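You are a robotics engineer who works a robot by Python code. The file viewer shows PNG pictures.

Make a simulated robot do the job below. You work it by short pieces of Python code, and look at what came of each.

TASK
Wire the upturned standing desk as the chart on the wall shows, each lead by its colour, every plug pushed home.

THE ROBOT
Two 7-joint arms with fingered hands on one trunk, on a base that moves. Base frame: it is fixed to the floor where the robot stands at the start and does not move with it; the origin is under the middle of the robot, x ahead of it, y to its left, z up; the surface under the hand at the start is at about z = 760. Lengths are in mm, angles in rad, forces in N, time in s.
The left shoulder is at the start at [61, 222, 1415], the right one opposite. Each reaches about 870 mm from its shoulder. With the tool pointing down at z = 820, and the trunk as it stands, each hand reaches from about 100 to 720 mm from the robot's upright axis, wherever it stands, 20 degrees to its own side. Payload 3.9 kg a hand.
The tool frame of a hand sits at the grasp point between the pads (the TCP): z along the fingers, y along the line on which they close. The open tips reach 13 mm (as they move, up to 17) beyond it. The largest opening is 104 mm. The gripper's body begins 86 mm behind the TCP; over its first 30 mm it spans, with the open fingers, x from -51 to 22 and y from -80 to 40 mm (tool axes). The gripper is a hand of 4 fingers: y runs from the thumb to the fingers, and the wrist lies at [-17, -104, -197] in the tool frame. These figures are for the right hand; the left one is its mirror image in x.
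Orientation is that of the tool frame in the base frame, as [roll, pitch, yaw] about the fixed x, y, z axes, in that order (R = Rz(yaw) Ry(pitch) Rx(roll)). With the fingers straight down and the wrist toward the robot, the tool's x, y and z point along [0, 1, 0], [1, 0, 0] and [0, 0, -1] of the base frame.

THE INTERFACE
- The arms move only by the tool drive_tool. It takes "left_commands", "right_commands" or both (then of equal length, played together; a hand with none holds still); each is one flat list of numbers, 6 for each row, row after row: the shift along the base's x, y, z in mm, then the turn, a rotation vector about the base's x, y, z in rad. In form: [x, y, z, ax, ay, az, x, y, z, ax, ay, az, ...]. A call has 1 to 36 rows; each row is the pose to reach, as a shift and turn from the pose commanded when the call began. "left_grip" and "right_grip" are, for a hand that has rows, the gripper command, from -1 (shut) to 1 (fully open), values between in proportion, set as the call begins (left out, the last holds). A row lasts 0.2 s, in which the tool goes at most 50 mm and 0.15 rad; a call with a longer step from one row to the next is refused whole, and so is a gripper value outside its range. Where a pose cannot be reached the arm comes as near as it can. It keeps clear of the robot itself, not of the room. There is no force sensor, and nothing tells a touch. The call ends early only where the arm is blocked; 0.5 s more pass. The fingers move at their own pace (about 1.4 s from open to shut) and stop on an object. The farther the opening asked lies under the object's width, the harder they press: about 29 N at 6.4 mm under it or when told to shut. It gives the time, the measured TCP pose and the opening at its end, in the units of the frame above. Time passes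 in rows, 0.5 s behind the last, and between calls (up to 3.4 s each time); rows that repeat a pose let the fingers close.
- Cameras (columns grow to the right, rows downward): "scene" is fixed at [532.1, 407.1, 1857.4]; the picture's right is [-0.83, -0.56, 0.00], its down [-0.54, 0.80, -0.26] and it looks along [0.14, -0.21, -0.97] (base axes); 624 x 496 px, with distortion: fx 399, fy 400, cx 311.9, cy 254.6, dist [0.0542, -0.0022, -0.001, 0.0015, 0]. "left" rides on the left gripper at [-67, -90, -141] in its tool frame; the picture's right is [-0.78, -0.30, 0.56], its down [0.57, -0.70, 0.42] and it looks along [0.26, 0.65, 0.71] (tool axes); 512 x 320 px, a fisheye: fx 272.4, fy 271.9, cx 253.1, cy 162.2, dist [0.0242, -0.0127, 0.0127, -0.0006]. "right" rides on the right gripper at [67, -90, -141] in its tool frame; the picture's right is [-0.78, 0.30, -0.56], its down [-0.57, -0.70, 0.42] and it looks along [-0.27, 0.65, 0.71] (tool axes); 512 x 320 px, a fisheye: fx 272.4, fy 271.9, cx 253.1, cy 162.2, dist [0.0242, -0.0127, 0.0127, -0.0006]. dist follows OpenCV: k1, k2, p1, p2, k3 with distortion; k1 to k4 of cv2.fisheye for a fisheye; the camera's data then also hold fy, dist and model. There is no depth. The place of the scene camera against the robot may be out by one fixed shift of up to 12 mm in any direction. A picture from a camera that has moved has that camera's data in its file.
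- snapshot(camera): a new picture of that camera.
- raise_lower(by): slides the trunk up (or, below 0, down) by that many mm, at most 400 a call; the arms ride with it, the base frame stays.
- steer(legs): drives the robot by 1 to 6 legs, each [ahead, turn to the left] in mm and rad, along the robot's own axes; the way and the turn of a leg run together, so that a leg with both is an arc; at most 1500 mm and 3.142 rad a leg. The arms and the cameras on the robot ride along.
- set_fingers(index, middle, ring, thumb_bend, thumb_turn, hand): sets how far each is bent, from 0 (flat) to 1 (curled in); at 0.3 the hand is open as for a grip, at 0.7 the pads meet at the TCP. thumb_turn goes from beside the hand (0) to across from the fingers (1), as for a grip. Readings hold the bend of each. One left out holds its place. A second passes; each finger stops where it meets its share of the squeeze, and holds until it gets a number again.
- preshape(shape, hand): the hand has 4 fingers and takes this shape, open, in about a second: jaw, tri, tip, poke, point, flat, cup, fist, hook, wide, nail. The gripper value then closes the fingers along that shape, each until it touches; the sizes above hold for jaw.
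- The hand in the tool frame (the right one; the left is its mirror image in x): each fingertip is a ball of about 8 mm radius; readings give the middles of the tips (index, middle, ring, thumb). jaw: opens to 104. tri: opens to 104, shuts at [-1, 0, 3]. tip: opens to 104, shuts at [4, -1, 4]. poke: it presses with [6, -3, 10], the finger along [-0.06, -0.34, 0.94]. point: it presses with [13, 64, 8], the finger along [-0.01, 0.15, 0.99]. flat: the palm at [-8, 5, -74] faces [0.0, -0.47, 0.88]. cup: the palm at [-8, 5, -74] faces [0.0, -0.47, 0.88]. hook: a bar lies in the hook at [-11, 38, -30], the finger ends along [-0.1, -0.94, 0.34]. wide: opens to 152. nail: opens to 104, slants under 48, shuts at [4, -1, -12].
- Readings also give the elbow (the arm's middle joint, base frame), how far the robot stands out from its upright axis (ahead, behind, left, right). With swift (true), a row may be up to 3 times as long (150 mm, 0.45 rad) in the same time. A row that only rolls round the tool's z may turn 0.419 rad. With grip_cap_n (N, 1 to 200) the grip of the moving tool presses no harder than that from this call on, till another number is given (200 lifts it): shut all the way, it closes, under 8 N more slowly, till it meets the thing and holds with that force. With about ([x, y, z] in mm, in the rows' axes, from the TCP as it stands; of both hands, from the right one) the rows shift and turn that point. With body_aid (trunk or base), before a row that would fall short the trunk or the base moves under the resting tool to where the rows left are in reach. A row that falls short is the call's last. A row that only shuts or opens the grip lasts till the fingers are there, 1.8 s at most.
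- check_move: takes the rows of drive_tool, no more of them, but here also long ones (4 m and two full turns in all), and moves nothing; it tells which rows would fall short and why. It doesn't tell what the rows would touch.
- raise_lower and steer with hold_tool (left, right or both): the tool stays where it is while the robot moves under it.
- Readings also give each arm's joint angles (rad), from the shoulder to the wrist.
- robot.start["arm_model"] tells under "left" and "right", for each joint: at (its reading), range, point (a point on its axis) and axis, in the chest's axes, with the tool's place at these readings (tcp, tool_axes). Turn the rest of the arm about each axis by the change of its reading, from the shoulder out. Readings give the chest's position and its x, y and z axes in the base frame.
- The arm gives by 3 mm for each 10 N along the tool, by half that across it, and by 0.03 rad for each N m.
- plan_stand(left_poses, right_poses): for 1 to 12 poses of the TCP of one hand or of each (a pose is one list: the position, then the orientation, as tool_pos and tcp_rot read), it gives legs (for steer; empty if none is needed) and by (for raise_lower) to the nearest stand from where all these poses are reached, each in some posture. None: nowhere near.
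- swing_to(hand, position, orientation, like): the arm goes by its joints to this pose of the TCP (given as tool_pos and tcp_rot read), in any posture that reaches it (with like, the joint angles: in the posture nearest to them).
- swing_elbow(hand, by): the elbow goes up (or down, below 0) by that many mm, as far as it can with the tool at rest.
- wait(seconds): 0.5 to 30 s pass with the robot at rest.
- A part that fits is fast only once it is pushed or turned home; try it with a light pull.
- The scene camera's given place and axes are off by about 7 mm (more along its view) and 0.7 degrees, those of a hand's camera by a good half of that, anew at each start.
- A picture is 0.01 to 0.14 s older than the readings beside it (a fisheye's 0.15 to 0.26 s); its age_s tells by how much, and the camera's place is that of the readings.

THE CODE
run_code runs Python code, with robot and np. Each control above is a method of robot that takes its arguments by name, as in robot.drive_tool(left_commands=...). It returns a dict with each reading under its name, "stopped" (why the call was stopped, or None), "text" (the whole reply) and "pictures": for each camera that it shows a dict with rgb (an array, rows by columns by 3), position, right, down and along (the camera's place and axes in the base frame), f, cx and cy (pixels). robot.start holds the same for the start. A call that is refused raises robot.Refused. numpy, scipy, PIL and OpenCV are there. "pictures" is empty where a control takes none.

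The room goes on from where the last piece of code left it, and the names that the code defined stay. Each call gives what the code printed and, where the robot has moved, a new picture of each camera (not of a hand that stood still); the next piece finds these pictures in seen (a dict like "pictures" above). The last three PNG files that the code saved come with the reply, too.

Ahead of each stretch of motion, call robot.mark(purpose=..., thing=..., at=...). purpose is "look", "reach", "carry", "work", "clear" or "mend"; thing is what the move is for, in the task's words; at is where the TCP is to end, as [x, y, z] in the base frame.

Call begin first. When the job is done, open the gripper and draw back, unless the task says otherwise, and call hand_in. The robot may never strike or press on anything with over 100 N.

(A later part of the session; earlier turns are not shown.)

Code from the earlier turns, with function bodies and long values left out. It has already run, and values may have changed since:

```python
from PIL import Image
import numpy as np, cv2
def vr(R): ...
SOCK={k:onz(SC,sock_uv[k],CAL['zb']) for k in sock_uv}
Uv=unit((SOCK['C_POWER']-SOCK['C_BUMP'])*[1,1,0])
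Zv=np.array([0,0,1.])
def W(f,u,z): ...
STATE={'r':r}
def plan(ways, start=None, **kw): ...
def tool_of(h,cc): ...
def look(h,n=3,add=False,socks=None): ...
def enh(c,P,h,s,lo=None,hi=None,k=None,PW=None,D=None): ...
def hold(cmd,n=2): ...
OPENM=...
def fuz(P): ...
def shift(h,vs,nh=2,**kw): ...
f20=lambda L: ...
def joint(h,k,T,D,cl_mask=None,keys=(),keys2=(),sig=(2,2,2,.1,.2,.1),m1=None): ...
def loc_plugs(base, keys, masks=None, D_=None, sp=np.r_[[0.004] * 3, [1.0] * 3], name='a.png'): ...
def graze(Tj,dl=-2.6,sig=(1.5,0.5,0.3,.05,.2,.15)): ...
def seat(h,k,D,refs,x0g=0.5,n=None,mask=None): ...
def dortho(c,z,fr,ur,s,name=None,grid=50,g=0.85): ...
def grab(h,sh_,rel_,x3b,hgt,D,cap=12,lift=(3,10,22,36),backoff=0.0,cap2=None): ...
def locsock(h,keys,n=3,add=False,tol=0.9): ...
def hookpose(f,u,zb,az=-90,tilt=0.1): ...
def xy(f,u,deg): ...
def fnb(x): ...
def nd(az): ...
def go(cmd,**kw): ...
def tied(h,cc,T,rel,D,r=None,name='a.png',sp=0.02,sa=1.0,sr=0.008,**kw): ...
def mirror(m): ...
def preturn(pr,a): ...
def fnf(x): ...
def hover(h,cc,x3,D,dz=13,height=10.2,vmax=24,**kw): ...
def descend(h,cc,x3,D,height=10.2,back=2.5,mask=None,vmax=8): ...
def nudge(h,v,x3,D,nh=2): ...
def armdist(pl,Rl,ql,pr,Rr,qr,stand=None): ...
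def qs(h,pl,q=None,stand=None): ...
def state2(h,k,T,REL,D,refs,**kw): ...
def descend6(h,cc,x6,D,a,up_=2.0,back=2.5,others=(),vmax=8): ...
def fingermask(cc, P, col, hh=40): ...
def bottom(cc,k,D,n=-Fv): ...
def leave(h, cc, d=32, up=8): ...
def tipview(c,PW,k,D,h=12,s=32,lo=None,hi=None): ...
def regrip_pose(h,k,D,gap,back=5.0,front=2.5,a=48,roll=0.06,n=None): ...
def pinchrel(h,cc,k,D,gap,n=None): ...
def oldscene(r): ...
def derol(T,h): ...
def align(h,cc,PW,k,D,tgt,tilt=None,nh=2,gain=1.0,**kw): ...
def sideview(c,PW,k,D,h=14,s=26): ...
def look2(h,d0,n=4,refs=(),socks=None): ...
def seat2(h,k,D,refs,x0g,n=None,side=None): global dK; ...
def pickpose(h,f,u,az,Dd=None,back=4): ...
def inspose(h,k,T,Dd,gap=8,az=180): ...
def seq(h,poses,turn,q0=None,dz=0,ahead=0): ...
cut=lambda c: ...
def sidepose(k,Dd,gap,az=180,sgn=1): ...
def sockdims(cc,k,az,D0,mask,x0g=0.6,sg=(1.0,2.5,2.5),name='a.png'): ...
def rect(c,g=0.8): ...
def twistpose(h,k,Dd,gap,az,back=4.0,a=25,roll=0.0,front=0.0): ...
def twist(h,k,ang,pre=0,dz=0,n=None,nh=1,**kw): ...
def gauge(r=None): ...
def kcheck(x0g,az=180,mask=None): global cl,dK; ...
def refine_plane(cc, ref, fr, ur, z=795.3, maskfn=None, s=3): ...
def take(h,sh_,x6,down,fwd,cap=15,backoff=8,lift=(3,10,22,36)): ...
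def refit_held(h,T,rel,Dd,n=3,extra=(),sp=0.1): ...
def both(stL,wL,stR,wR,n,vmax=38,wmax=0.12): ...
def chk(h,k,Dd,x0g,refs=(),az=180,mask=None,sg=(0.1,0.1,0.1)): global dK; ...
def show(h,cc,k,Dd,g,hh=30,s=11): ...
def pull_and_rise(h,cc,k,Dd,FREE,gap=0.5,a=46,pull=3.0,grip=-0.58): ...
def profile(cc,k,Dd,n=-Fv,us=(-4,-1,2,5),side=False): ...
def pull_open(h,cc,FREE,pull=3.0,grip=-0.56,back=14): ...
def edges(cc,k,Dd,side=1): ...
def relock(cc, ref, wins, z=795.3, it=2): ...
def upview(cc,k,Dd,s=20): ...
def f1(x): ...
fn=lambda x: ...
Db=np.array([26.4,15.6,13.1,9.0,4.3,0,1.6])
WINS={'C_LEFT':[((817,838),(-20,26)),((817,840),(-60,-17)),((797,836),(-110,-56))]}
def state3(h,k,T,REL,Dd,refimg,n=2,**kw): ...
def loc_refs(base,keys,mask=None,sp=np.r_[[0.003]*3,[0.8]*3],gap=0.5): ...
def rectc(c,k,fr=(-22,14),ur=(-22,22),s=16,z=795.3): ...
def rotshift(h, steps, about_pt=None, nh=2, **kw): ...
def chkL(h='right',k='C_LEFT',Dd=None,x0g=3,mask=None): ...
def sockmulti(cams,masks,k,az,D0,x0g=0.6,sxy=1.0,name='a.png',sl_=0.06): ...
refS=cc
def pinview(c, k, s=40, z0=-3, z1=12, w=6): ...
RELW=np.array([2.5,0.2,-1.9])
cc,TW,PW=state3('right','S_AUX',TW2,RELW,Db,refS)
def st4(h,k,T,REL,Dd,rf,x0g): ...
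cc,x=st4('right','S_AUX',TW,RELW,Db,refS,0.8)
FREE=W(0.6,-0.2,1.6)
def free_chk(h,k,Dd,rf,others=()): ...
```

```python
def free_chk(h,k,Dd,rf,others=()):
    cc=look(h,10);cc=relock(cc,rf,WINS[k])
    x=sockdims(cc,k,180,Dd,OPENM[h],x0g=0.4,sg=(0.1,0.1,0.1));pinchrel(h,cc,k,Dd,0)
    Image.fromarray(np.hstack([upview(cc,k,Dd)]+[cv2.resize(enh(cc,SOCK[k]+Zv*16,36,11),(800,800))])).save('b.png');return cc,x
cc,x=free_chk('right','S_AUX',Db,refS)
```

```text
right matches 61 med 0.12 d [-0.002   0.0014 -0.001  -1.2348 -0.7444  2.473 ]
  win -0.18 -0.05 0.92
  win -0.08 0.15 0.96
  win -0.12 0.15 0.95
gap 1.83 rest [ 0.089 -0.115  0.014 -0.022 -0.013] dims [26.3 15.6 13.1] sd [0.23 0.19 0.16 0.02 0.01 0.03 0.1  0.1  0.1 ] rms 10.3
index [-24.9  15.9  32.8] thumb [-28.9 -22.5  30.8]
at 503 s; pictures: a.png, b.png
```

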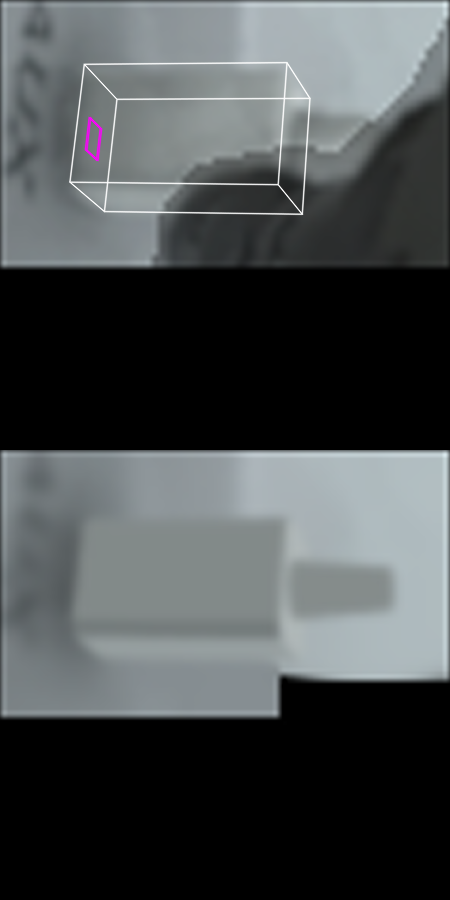

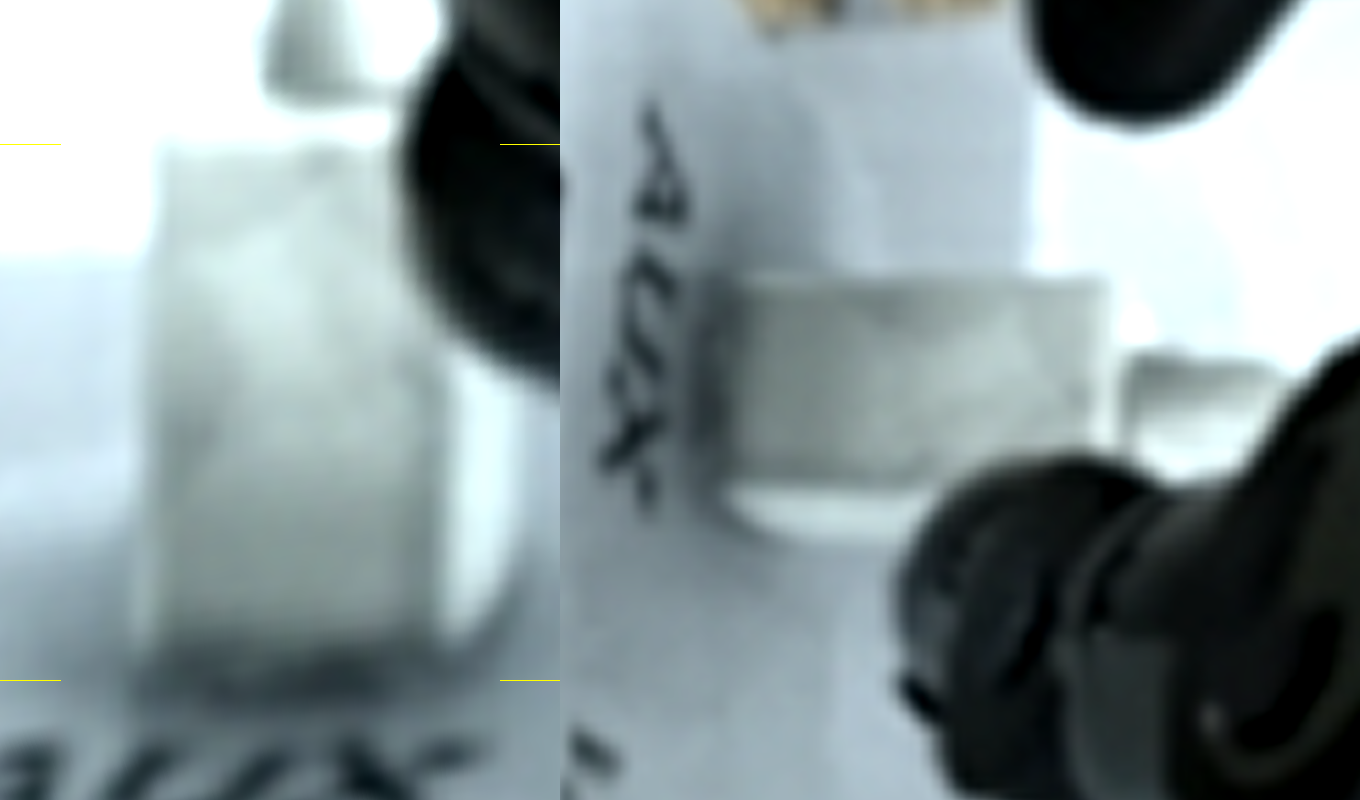

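```python
def reseat_in(h,cc,k,Dd,gap,n=None,lagF=W(0.3,0,0.6),du=0.0,front=1.0,zp=21.3):
    pr_,Rr_=regrip_pose(h,k,Dd,gap,back=zp-Dd[0]/2-0.8,front=front,a=46,roll=0.01,n=n);pr_=pr_+Uv*du
    p2,R2=tool_of(h,cc);print('to go',np.round(fuz(pr_-p2),1),np.round(fuz(vr(Rr_@R2.T)),2))
    cmd=hold(plan({h:[(pr_-Rr_[:,2]*10+Zv*2,Rr_),(pr_-lagF,Rr_)]},start={h:(p2,R2)},vmax=14),2)
    r=go(cmd);STATE['cmd']=(pr_-W(0.6,0,1.4),Rr_);return r
robot.mark(purpose='mend',thing='white plug in SUPPLY AUX: seat it fully',at=[float(v) for v in SOCK['S_AUX']+Zv*26])
r=reseat_in('right',cc,'S_AUX',Db,1.1)
cc,x=free_chk('right','S_AUX',Db,refS)
```

```text
to go [ 26.2   3.4 -10.4] [-0.04  0.    0.09]
t 504.7 stopped None chest [189.1, 22.3, 1175.8] base [189.2, 24.1, 0.569]
right [764.3, 440.5, 825.5] [845.  253.4] [2.872, 0.768, 3.042] open 25.3 q [0.717, 0.278, -0.993, 1.227, -0.18, -0.578, 0.206] elbow [565.7, -37.7, 972.5] tips [8.2, 18.4, 4.3] [-0.3, -19.3, 3.0]
right matches 50 med 0.12 d [-0.004   0.0005 -0.0013 -1.5764 -0.3782  1.5175]
  win -0.18 -0.12 0.96
  win -0.18 0.12 0.97
  win -0.18 0.08 0.96
gap 1.75 rest [ 0.018 -0.106  0.01  -0.021 -0.056] dims [26.3 15.6 13.1] sd [0.18 0.18 0.16 0.01 0.01 0.03 0.09 0.09 0.1 ] rms 7.3
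index [-1.3 18.7 23.3] thumb [ -1.8 -20.   23. ]
at 505 s; pictures: scene, right, a.png, b.png
```

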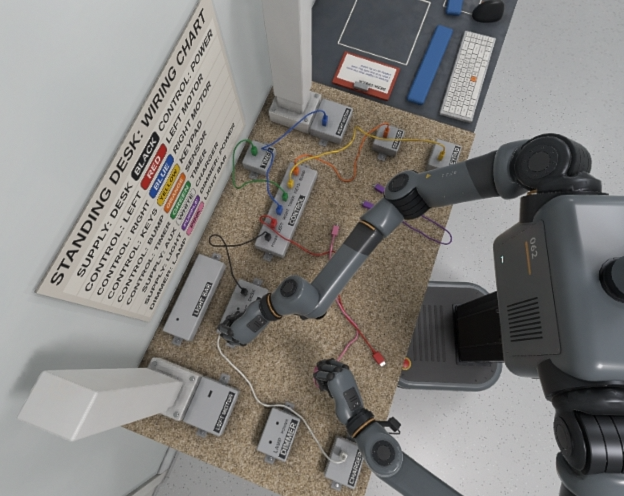

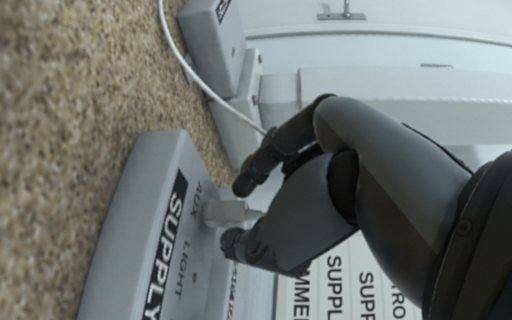

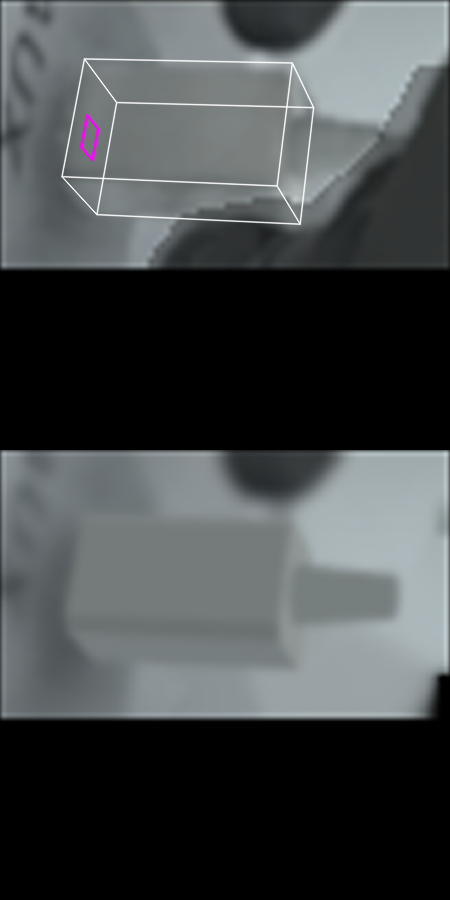

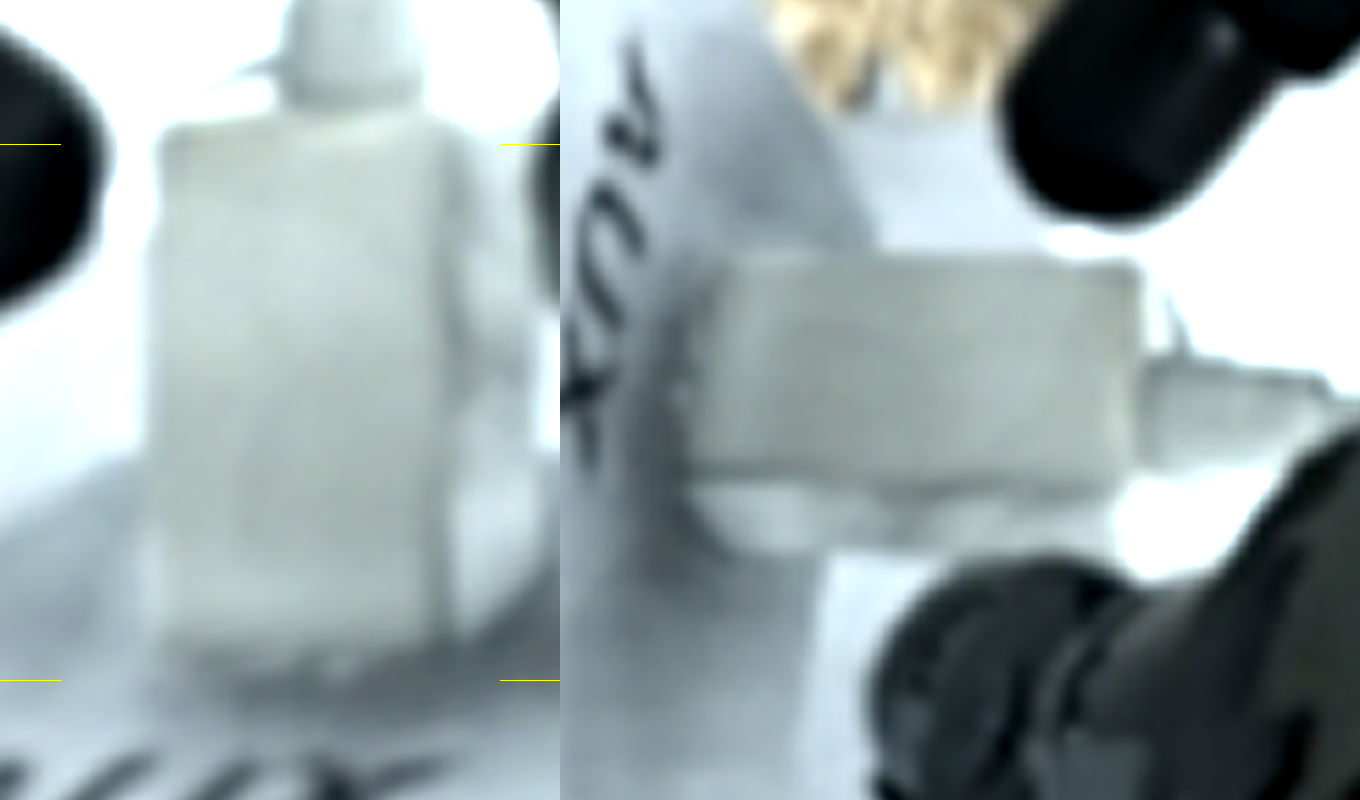

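```python
robot.mark(purpose='work',thing='white plug in SUPPLY AUX: press home',at=[float(v) for v in SOCK['S_AUX']+Zv*26])
r=shift('right',[Zv*0]*3+[W(0.4,-1.5,-2.5),W(1.0,-3.0,-5.2),W(1.6,-4.4,-8)],nh=2,right_grip=-1,grip_cap_n=17)
cc,x=st4('right','S_AUX',TW,RELW,Db,refS,1.0)
```

```text
t 506.9 stopped None chest [189.1, 22.7, 1175.1] base [189.2, 24.2, 0.569]
right [764.0, 440.6, 823.2] [844.7 253.6] [2.857, 0.768, 3.036] open 11.0 q [0.705, 0.274, -0.984, 1.216, -0.204, -0.552, 0.216] elbow [562.5, -37.2, 970.9] tips [7.6, 12.1, 4.4] [-2.3, -12.1, 2.1]
right matches 50 med 0.12 d [-0.0022  0.0005 -0.0005 -1.1435  0.1586  0.2722]
  win -0.25 -0.12 0.94
  win -0.18 0.08 0.97
  win -0.15 0.08 0.96
gap 0.96 rest [-0.007 -0.048 -0.041  0.026 -0.072] dims [26.3 15.6 13.1] sd [0.14 0.18 0.15 0.01 0.01 0.02 0.09 0.09 0.1 ] rms 5.0
index [-2.6 12.  20.6] thumb [ -0.8 -13.9  24.2]
lag [-2.56  3.35  9.17] gauge [-12.  -1.]
at 507 s; pictures: scene, right, a.png, b.png
```

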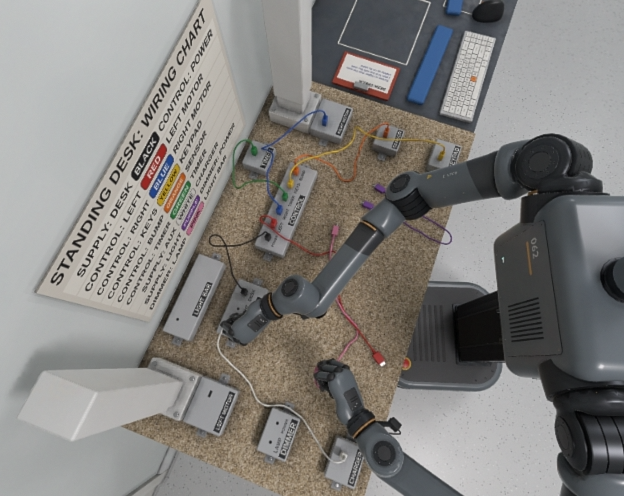

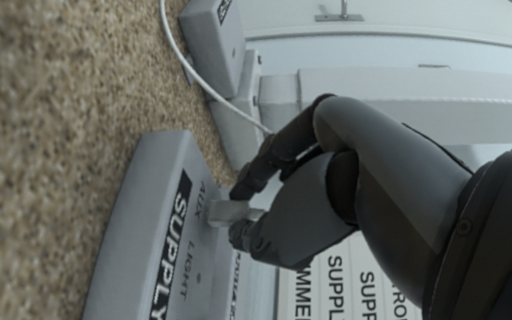

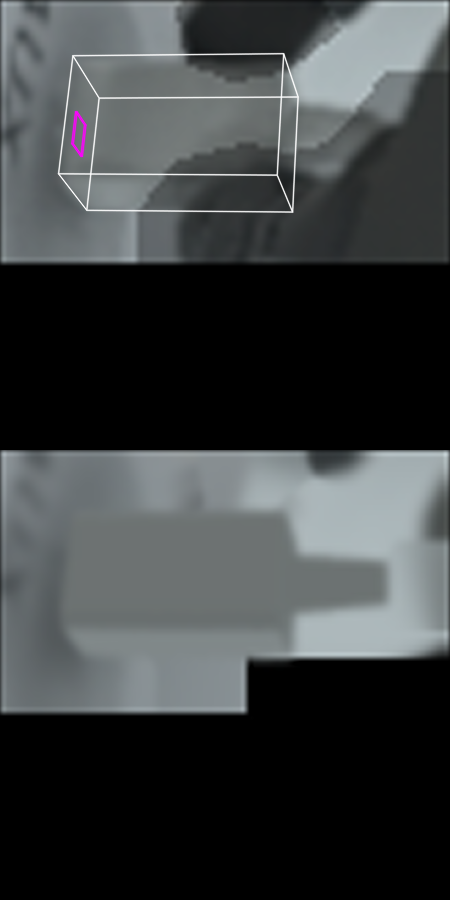

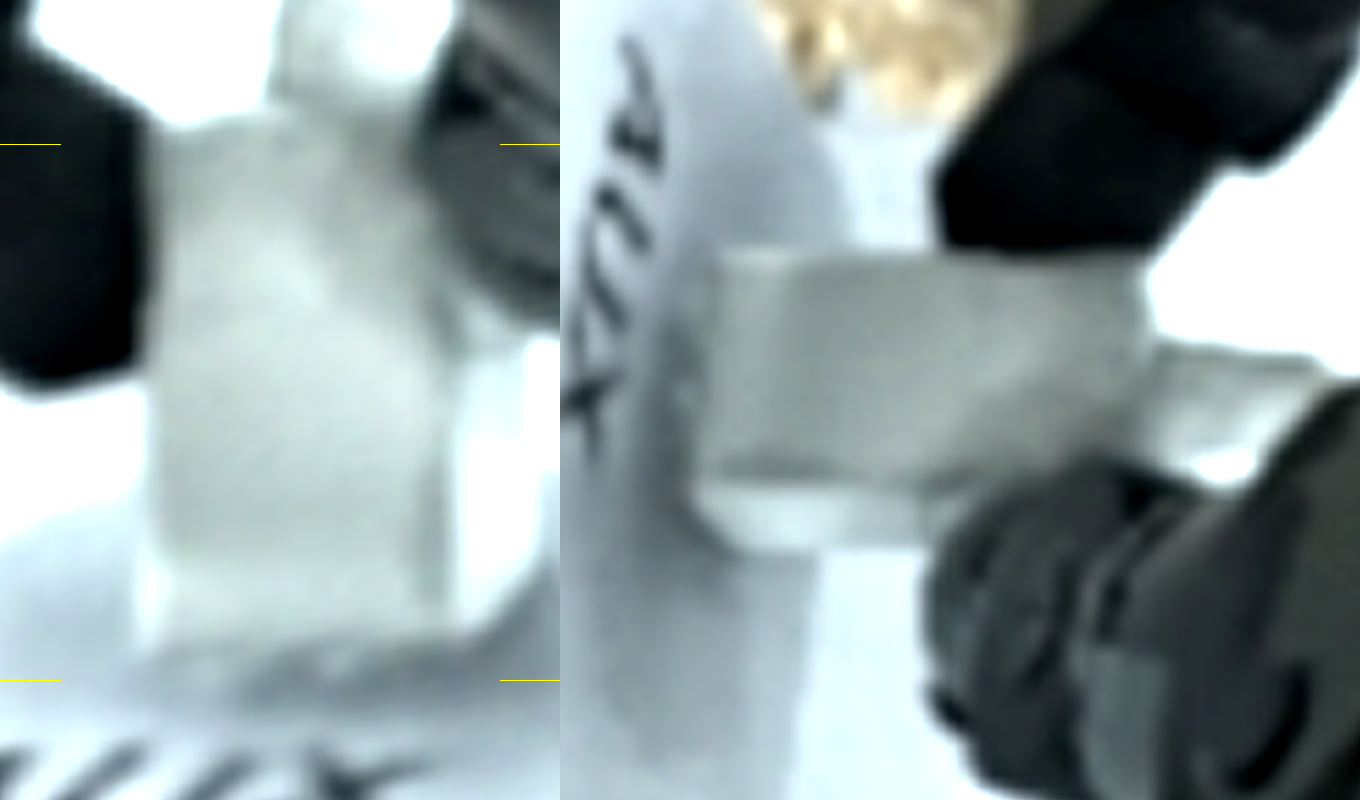

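```python
up0=upview(cc,'S_AUX',Db)
r=shift('right',[W(-1.2,-0.8,-1.5),W(-2.4,-1.6,-3.0)],nh=2)
cc,x=st4('right','S_AUX',TW,RELW,Db,refS,1.0)
Image.fromarray(np.hstack([up0,upview(cc,'S_AUX',Db)])).save('a.png')
```

```text
t 507.8 stopped None chest [189.1, 22.9, 1175.1] base [189.2, 24.2, 0.569]
right [763.6, 438.8, 821.9] [843.9 251.9] [2.851, 0.769, 3.033] open 11.0 q [0.698, 0.276, -0.983, 1.222, -0.213, -0.55, 0.22] elbow [564.6, -41.8, 970.2] tips [7.6, 12.1, 4.4] [-2.1, -12.6, 2.3]
right matches 50 med 0.15 d [-0.0029  0.0012 -0.0016 -0.5229 -0.3954  0.6425]
  win -0.15 -0.12 0.96
  win -0.22 0.02 0.98
  win -0.15 -0.12 0.96
gap 0.7 rest [ 0.071 -0.073 -0.031  0.025 -0.109] dims [26.3 15.6 13.1] sd [0.13 0.18 0.15 0.01 0.01 0.02 0.09 0.09 0.1 ] rms 4.7
index [-3.8 11.1 19.7] thumb [ -2.1 -15.2  22.9]
lag [-1.34  4.06 11.25] gauge [-13.   1.]
at 508 s; pictures: scene, b.png, a.png
```

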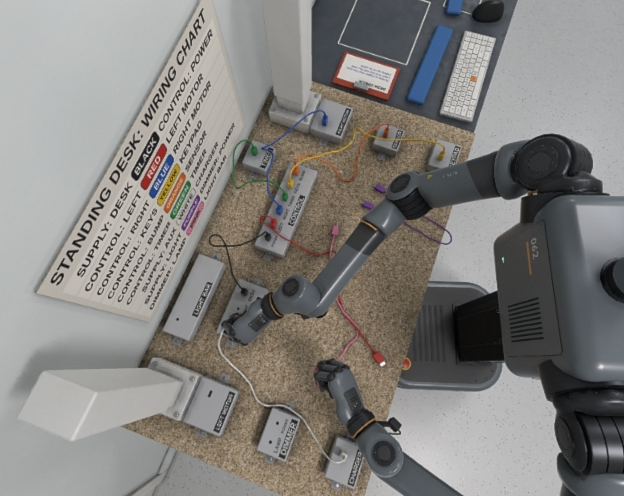

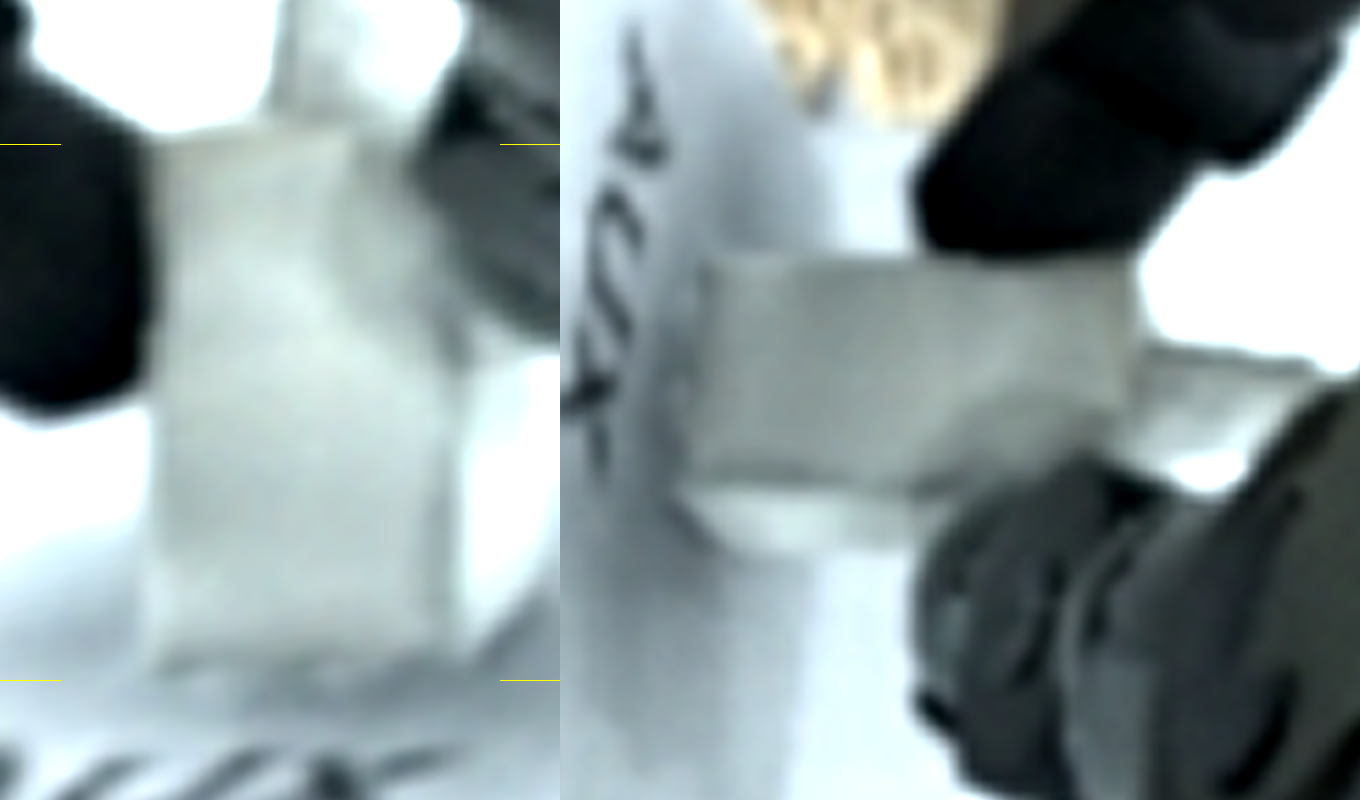

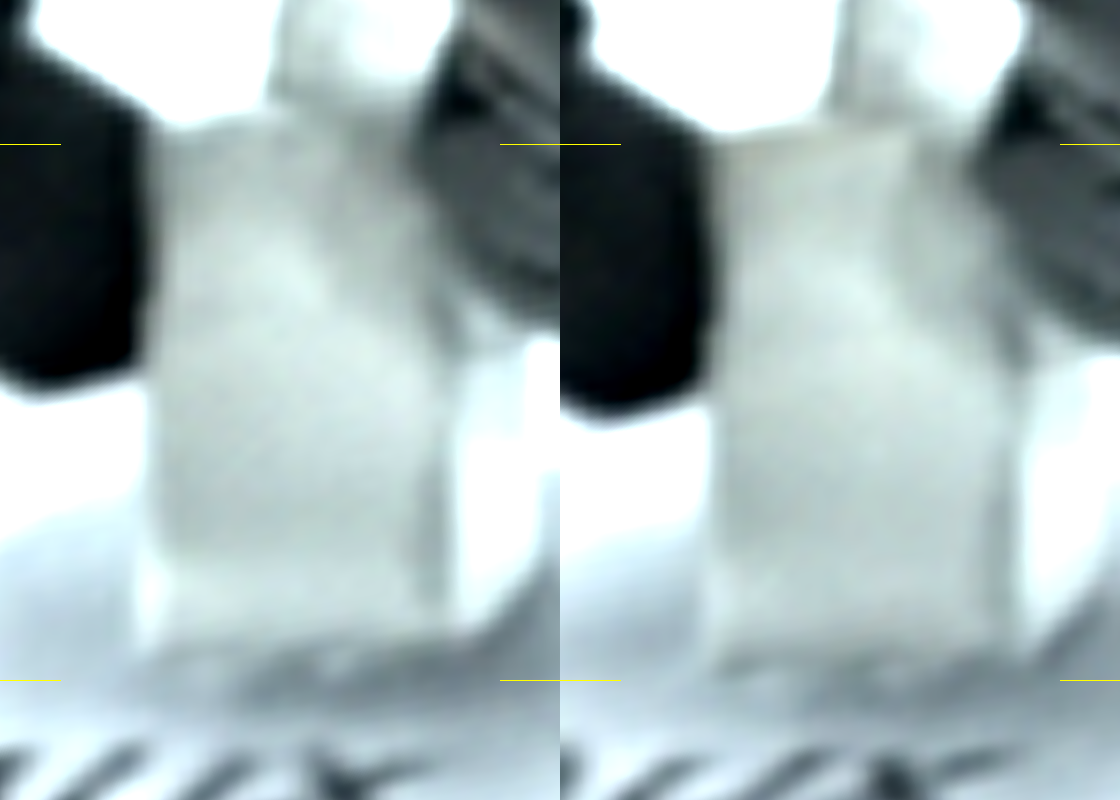

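```python
up0=upview(cc,'S_AUX',Db)
r=shift('right',[W(-0.2,-0.8,-2),W(-0.4,-1.6,-4.0)],nh=2)
cc,x=st4('right','S_AUX',TW,RELW,Db,refS,0.6)
Image.fromarray(np.hstack([up0,upview(cc,'S_AUX',Db)])).save('a.png')
```

```text
t 508.7 stopped None chest [188.7, 22.7, 1175.1] base [189.2, 24.2, 0.569]
right [762.6, 436.3, 820.0] [842.4 249.7] [2.849, 0.772, 3.028] open 10.8 q [0.691, 0.276, -0.979, 1.22, -0.225, -0.543, 0.225] elbow [558.8, -40.7, 968.6] tips [7.1, 12.7, 4.1] [-3.4, -11.6, 1.1]
right matches 49 med 0.13 d [-0.0009  0.0014 -0.0008 -0.9479  0.0908  2.1501]
  win -0.05 -0.12 0.92
  win -0.15 0.02 0.98
  win -0.15 -0.08 0.95
gap 0.6 rest [ 0.1   -0.085  0.001  0.01  -0.11 ] dims [26.3 15.6 13.1] sd [0.12 0.18 0.15 0.01 0.01 0.02 0.09 0.09 0.1 ] rms 4.3
index [-4.3 10.5 18.6] thumb [ -2.7 -15.7  23. ]
lag [-1.72  4.55 13.5 ] gauge [-16.  -1.]
at 509 s; pictures: scene, b.png, a.png
```

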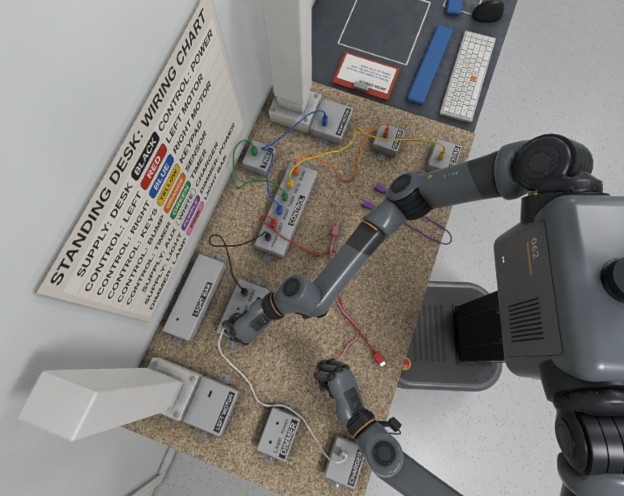

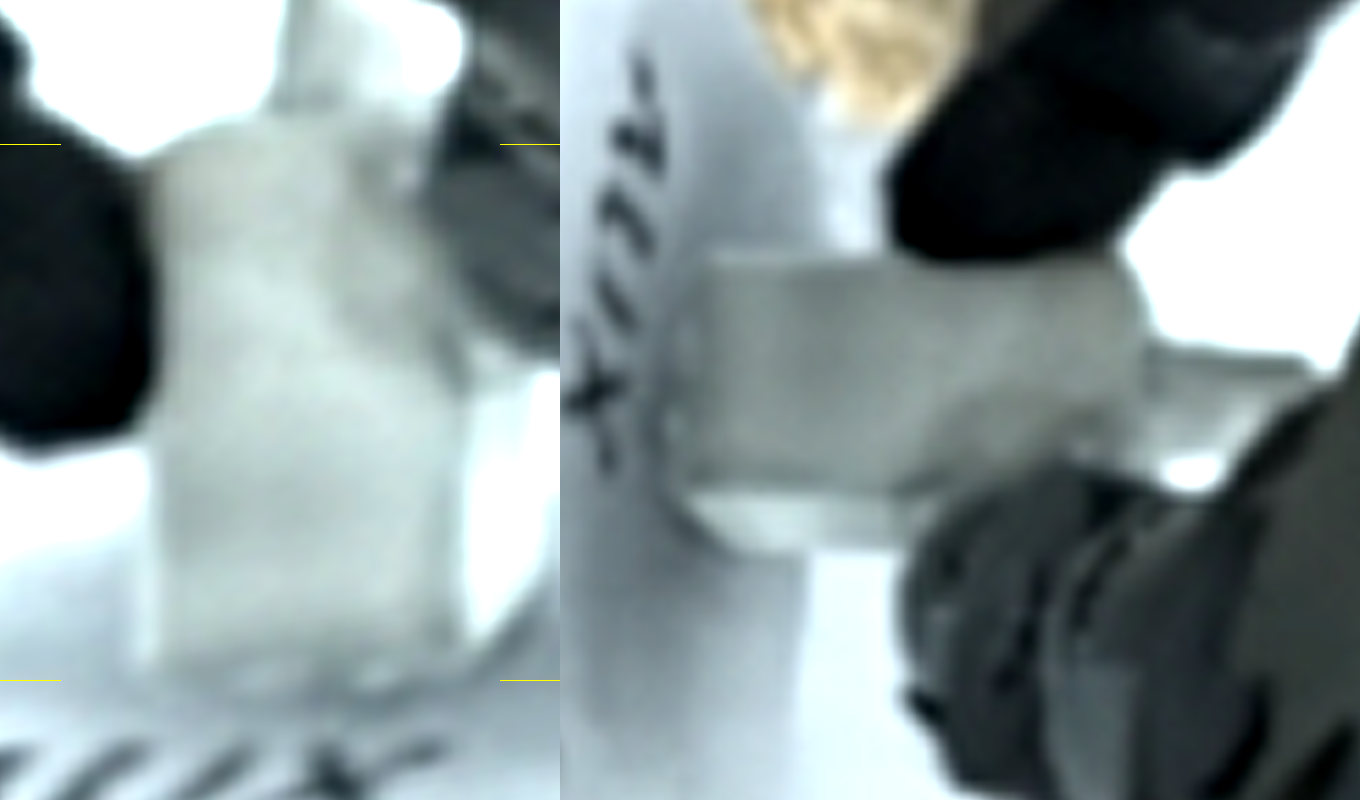

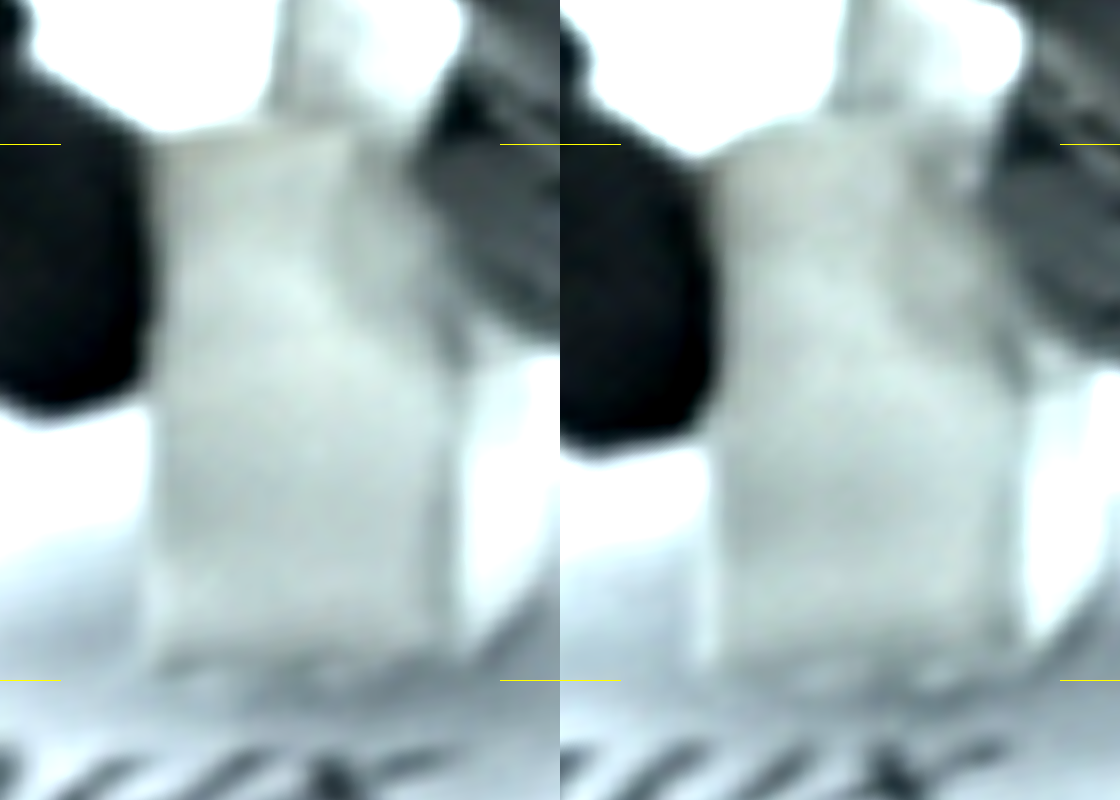

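```python
up0=upview(cc,'S_AUX',Db)
r=shift('right',[W(1.0,0.4,-1.5),W(2.2,0.6,-3.0)],nh=2)
cc,x=st4('right','S_AUX',TW,RELW,Db,refS,0.6)
Image.fromarray(np.hstack([up0,upview(cc,'S_AUX',Db)])).save('a.png')
```

```text
t 509.6 stopped None chest [185.6, 22.0, 1175.3] base [189.1, 24.1, 0.569]
right [762.3, 436.7, 819.4] [842.2 250.2] [2.846, 0.772, 3.027] open 10.6 q [0.691, 0.267, -0.977, 1.206, -0.234, -0.536, 0.229] elbow [555.9, -39.1, 968.6] tips [7.1, 12.7, 4.1] [-5.8, -11.1, 1.0]
right matches 44 med 0.15 d [-0.0016  0.0008 -0.0011 -1.6105 -0.5494  1.5738]
  win -0.12 -0.12 0.92
  win 0.08 0.02 0.98
  win -0.15 -0.02 0.95
gap 0.71 rest [ 0.11  -0.064 -0.012  0.017 -0.129] dims [26.3 15.5 13.1] sd [0.13 0.18 0.15 0.01 0.01 0.03 0.09 0.09 0.1 ] rms 4.0
index [-4.2 10.7 17.1] thumb [ -0.9 -15.6  23.3]
lag [-3.75  4.18 14.95] gauge [-22.  -8.]
at 510 s; pictures: scene, b.png, a.png
```

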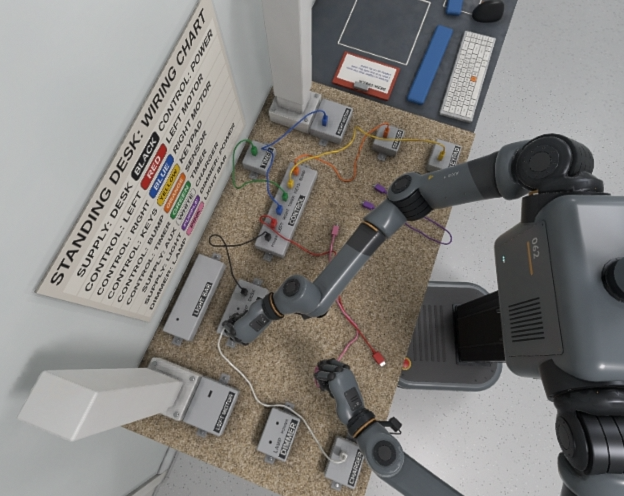

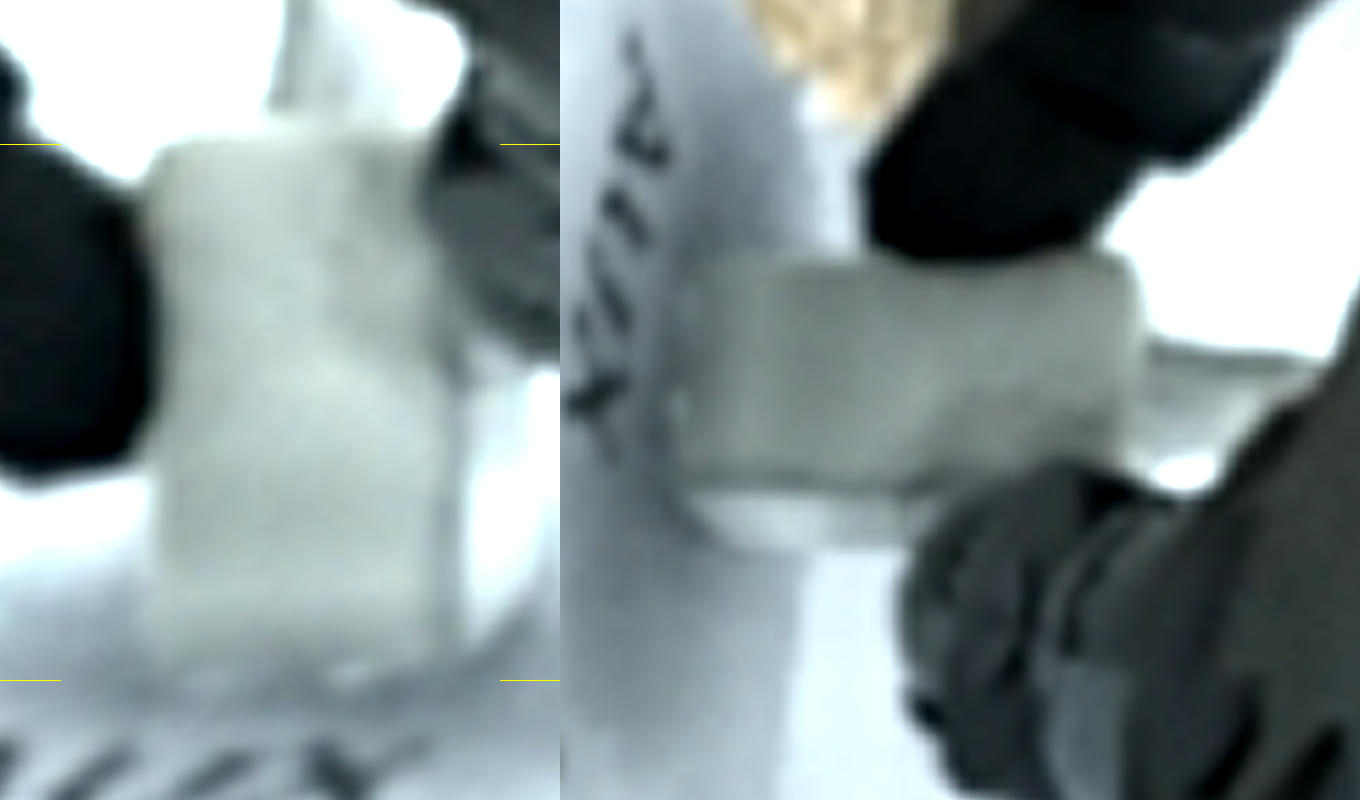

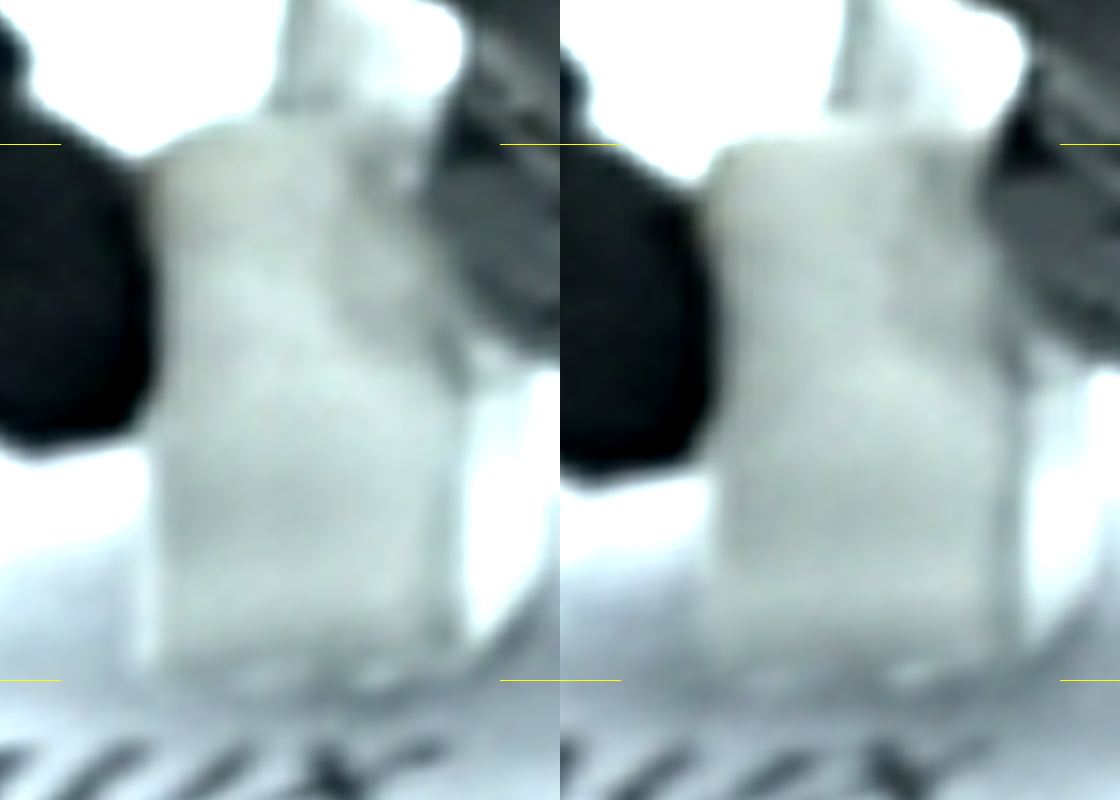

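```python
up0=upview(cc,'S_AUX',Db)
FREE=W(-0.6,-0.4,2.6)
p2,R2=tool_of('right',cc);e=p2-STATE['cmd'][0]-FREE;print(np.round(fuz(e),1))
r=shift('right',[e*0.55,e,e+Zv*1.0],nh=2)
cc,x=st4('right','S_AUX',TW,RELW,Db,refS,0.6)
Image.fromarray(np.hstack([up0,upview(cc,'S_AUX',Db)])).save('a.png')
```

```text
[-3.1  4.6 12.3]
t 511.4 stopped None chest [188.7, 23.9, 1176.2] base [189.2, 24.2, 0.569]
right [763.0, 437.4, 821.3] [843.  250.7] [2.876, 0.765, 3.045] open 10.1 q [0.705, 0.279, -0.99, 1.234, -0.185, -0.572, 0.202] elbow [564.0, -40.7, 971.1] tips [7.9, 12.1, 4.0] [-3.2, -11.7, 2.5]
right matches 50 med 0.13 d [-0.0023  0.0011 -0.0003 -1.0268 -0.7834  2.1732]
  win -0.12 -0.05 0.95
  win -0.15 0.08 0.99
  win -0.15 0.05 0.95
gap 0.64 rest [ 0.133 -0.048 -0.015  0.016 -0.073] dims [26.3 15.6 13.1] sd [0.13 0.18 0.15 0.01 0.01 0.02 0.09 0.09 0.1 ] rms 4.8
index [-4.7 11.2 18.1] thumb [ -1.5 -14.5  22.4]
lag [-0.39  0.61  3.46] gauge [ 4. 10.]
at 511 s; pictures: scene, b.png, a.png
```

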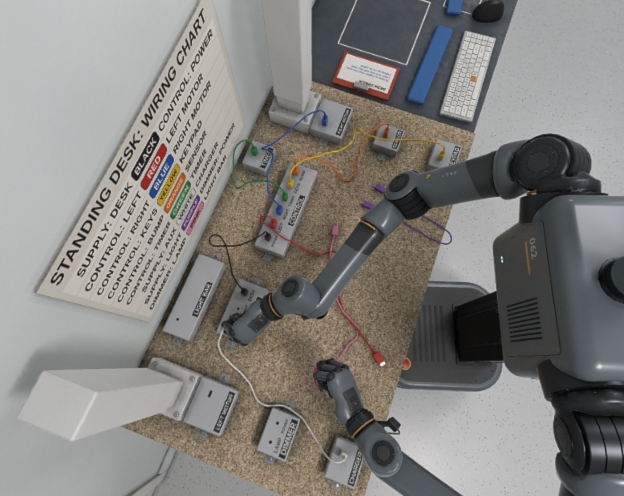

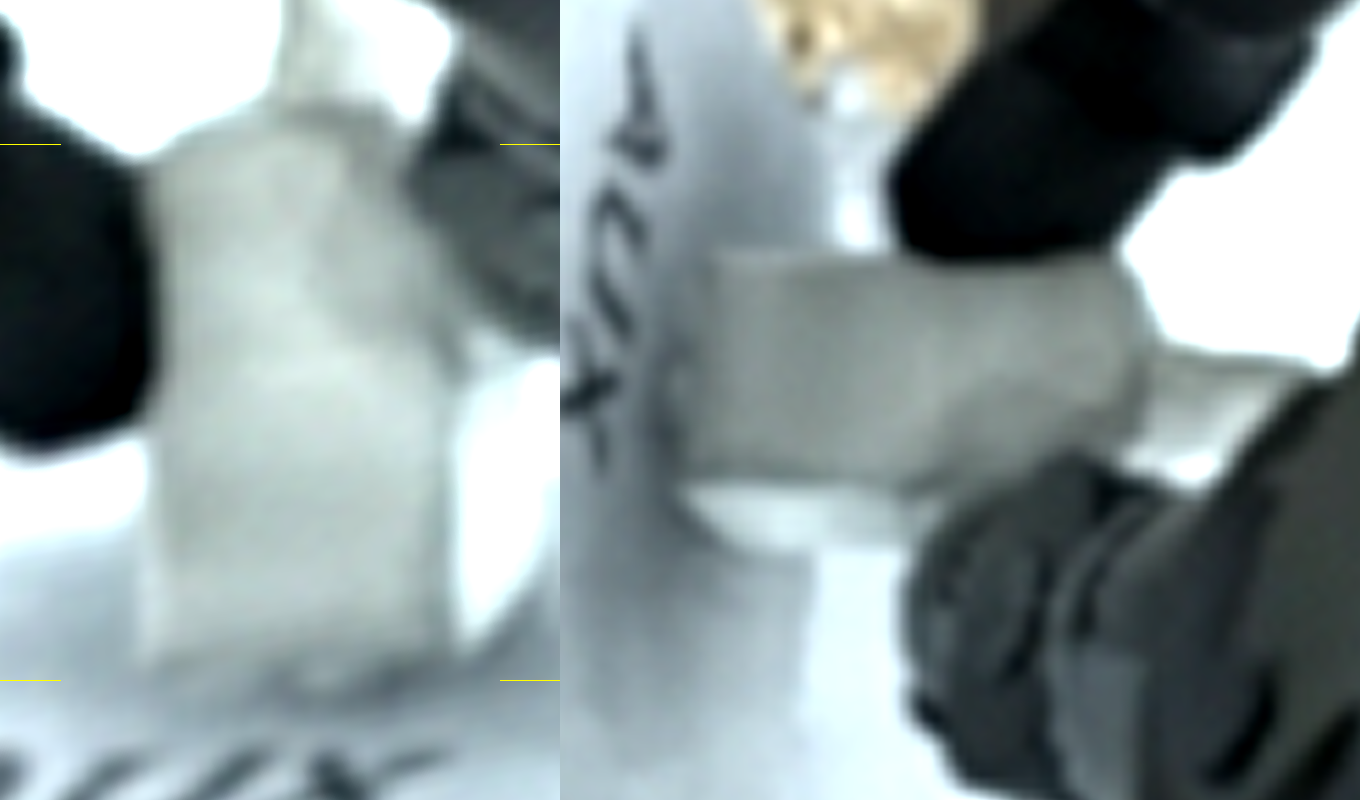

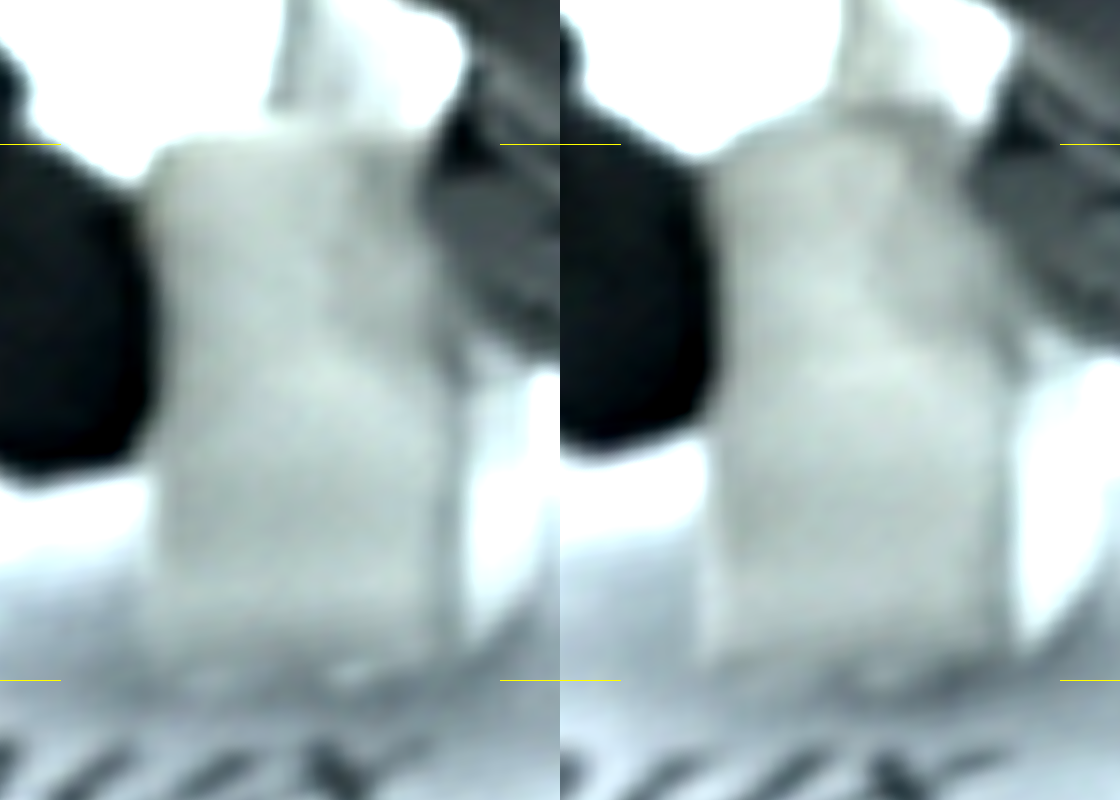

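```python
robot.mark(purpose='clear',thing='white plug in SUPPLY AUX',at=[float(v) for v in SOCK['S_AUX']+W(-30,0,60)])
p2,R2=tool_of('right',cc);v=-R2[:,2]*12+Zv*2
r=shift('right',[Zv*0,Zv*0,v*0.5,v],nh=1,right_grip=-0.56)
cc,x=free_chk('right','S_AUX',Db,refS)
```

```text
t 513.4 stopped None chest [188.6, 21.4, 1175.4] base [189.2, 24.2, 0.569]
right [754.0, 434.7, 831.4] [833.6 250.1] [2.879, 0.766, 3.047] open 23.1 q [0.698, 0.297, -0.993, 1.297, -0.171, -0.62, 0.19] elbow [565.0, -44.9, 972.3] tips [8.4, 18.6, 4.4] [-0.3, -20.4, 3.5]
right matches 57 med 0.13 d [-0.0016  0.0019 -0.0007 -1.1988 -0.5461  1.2547]
  win -0.15 0.08 0.95
  win -0.12 0.15 0.98
  win -0.12 0.15 0.96
gap 0.7 rest [ 0.05  -0.045 -0.009 -0.011 -0.107] dims [26.3 15.6 13.1] sd [0.22 0.19 0.16 0.01 0.01 0.03 0.1  0.09 0.1 ] rms 8.2
index [-13.2  16.6  29.4] thumb [-13.4 -23.4  28.7]
at 513 s; pictures: scene, right, a.png, b.png
```

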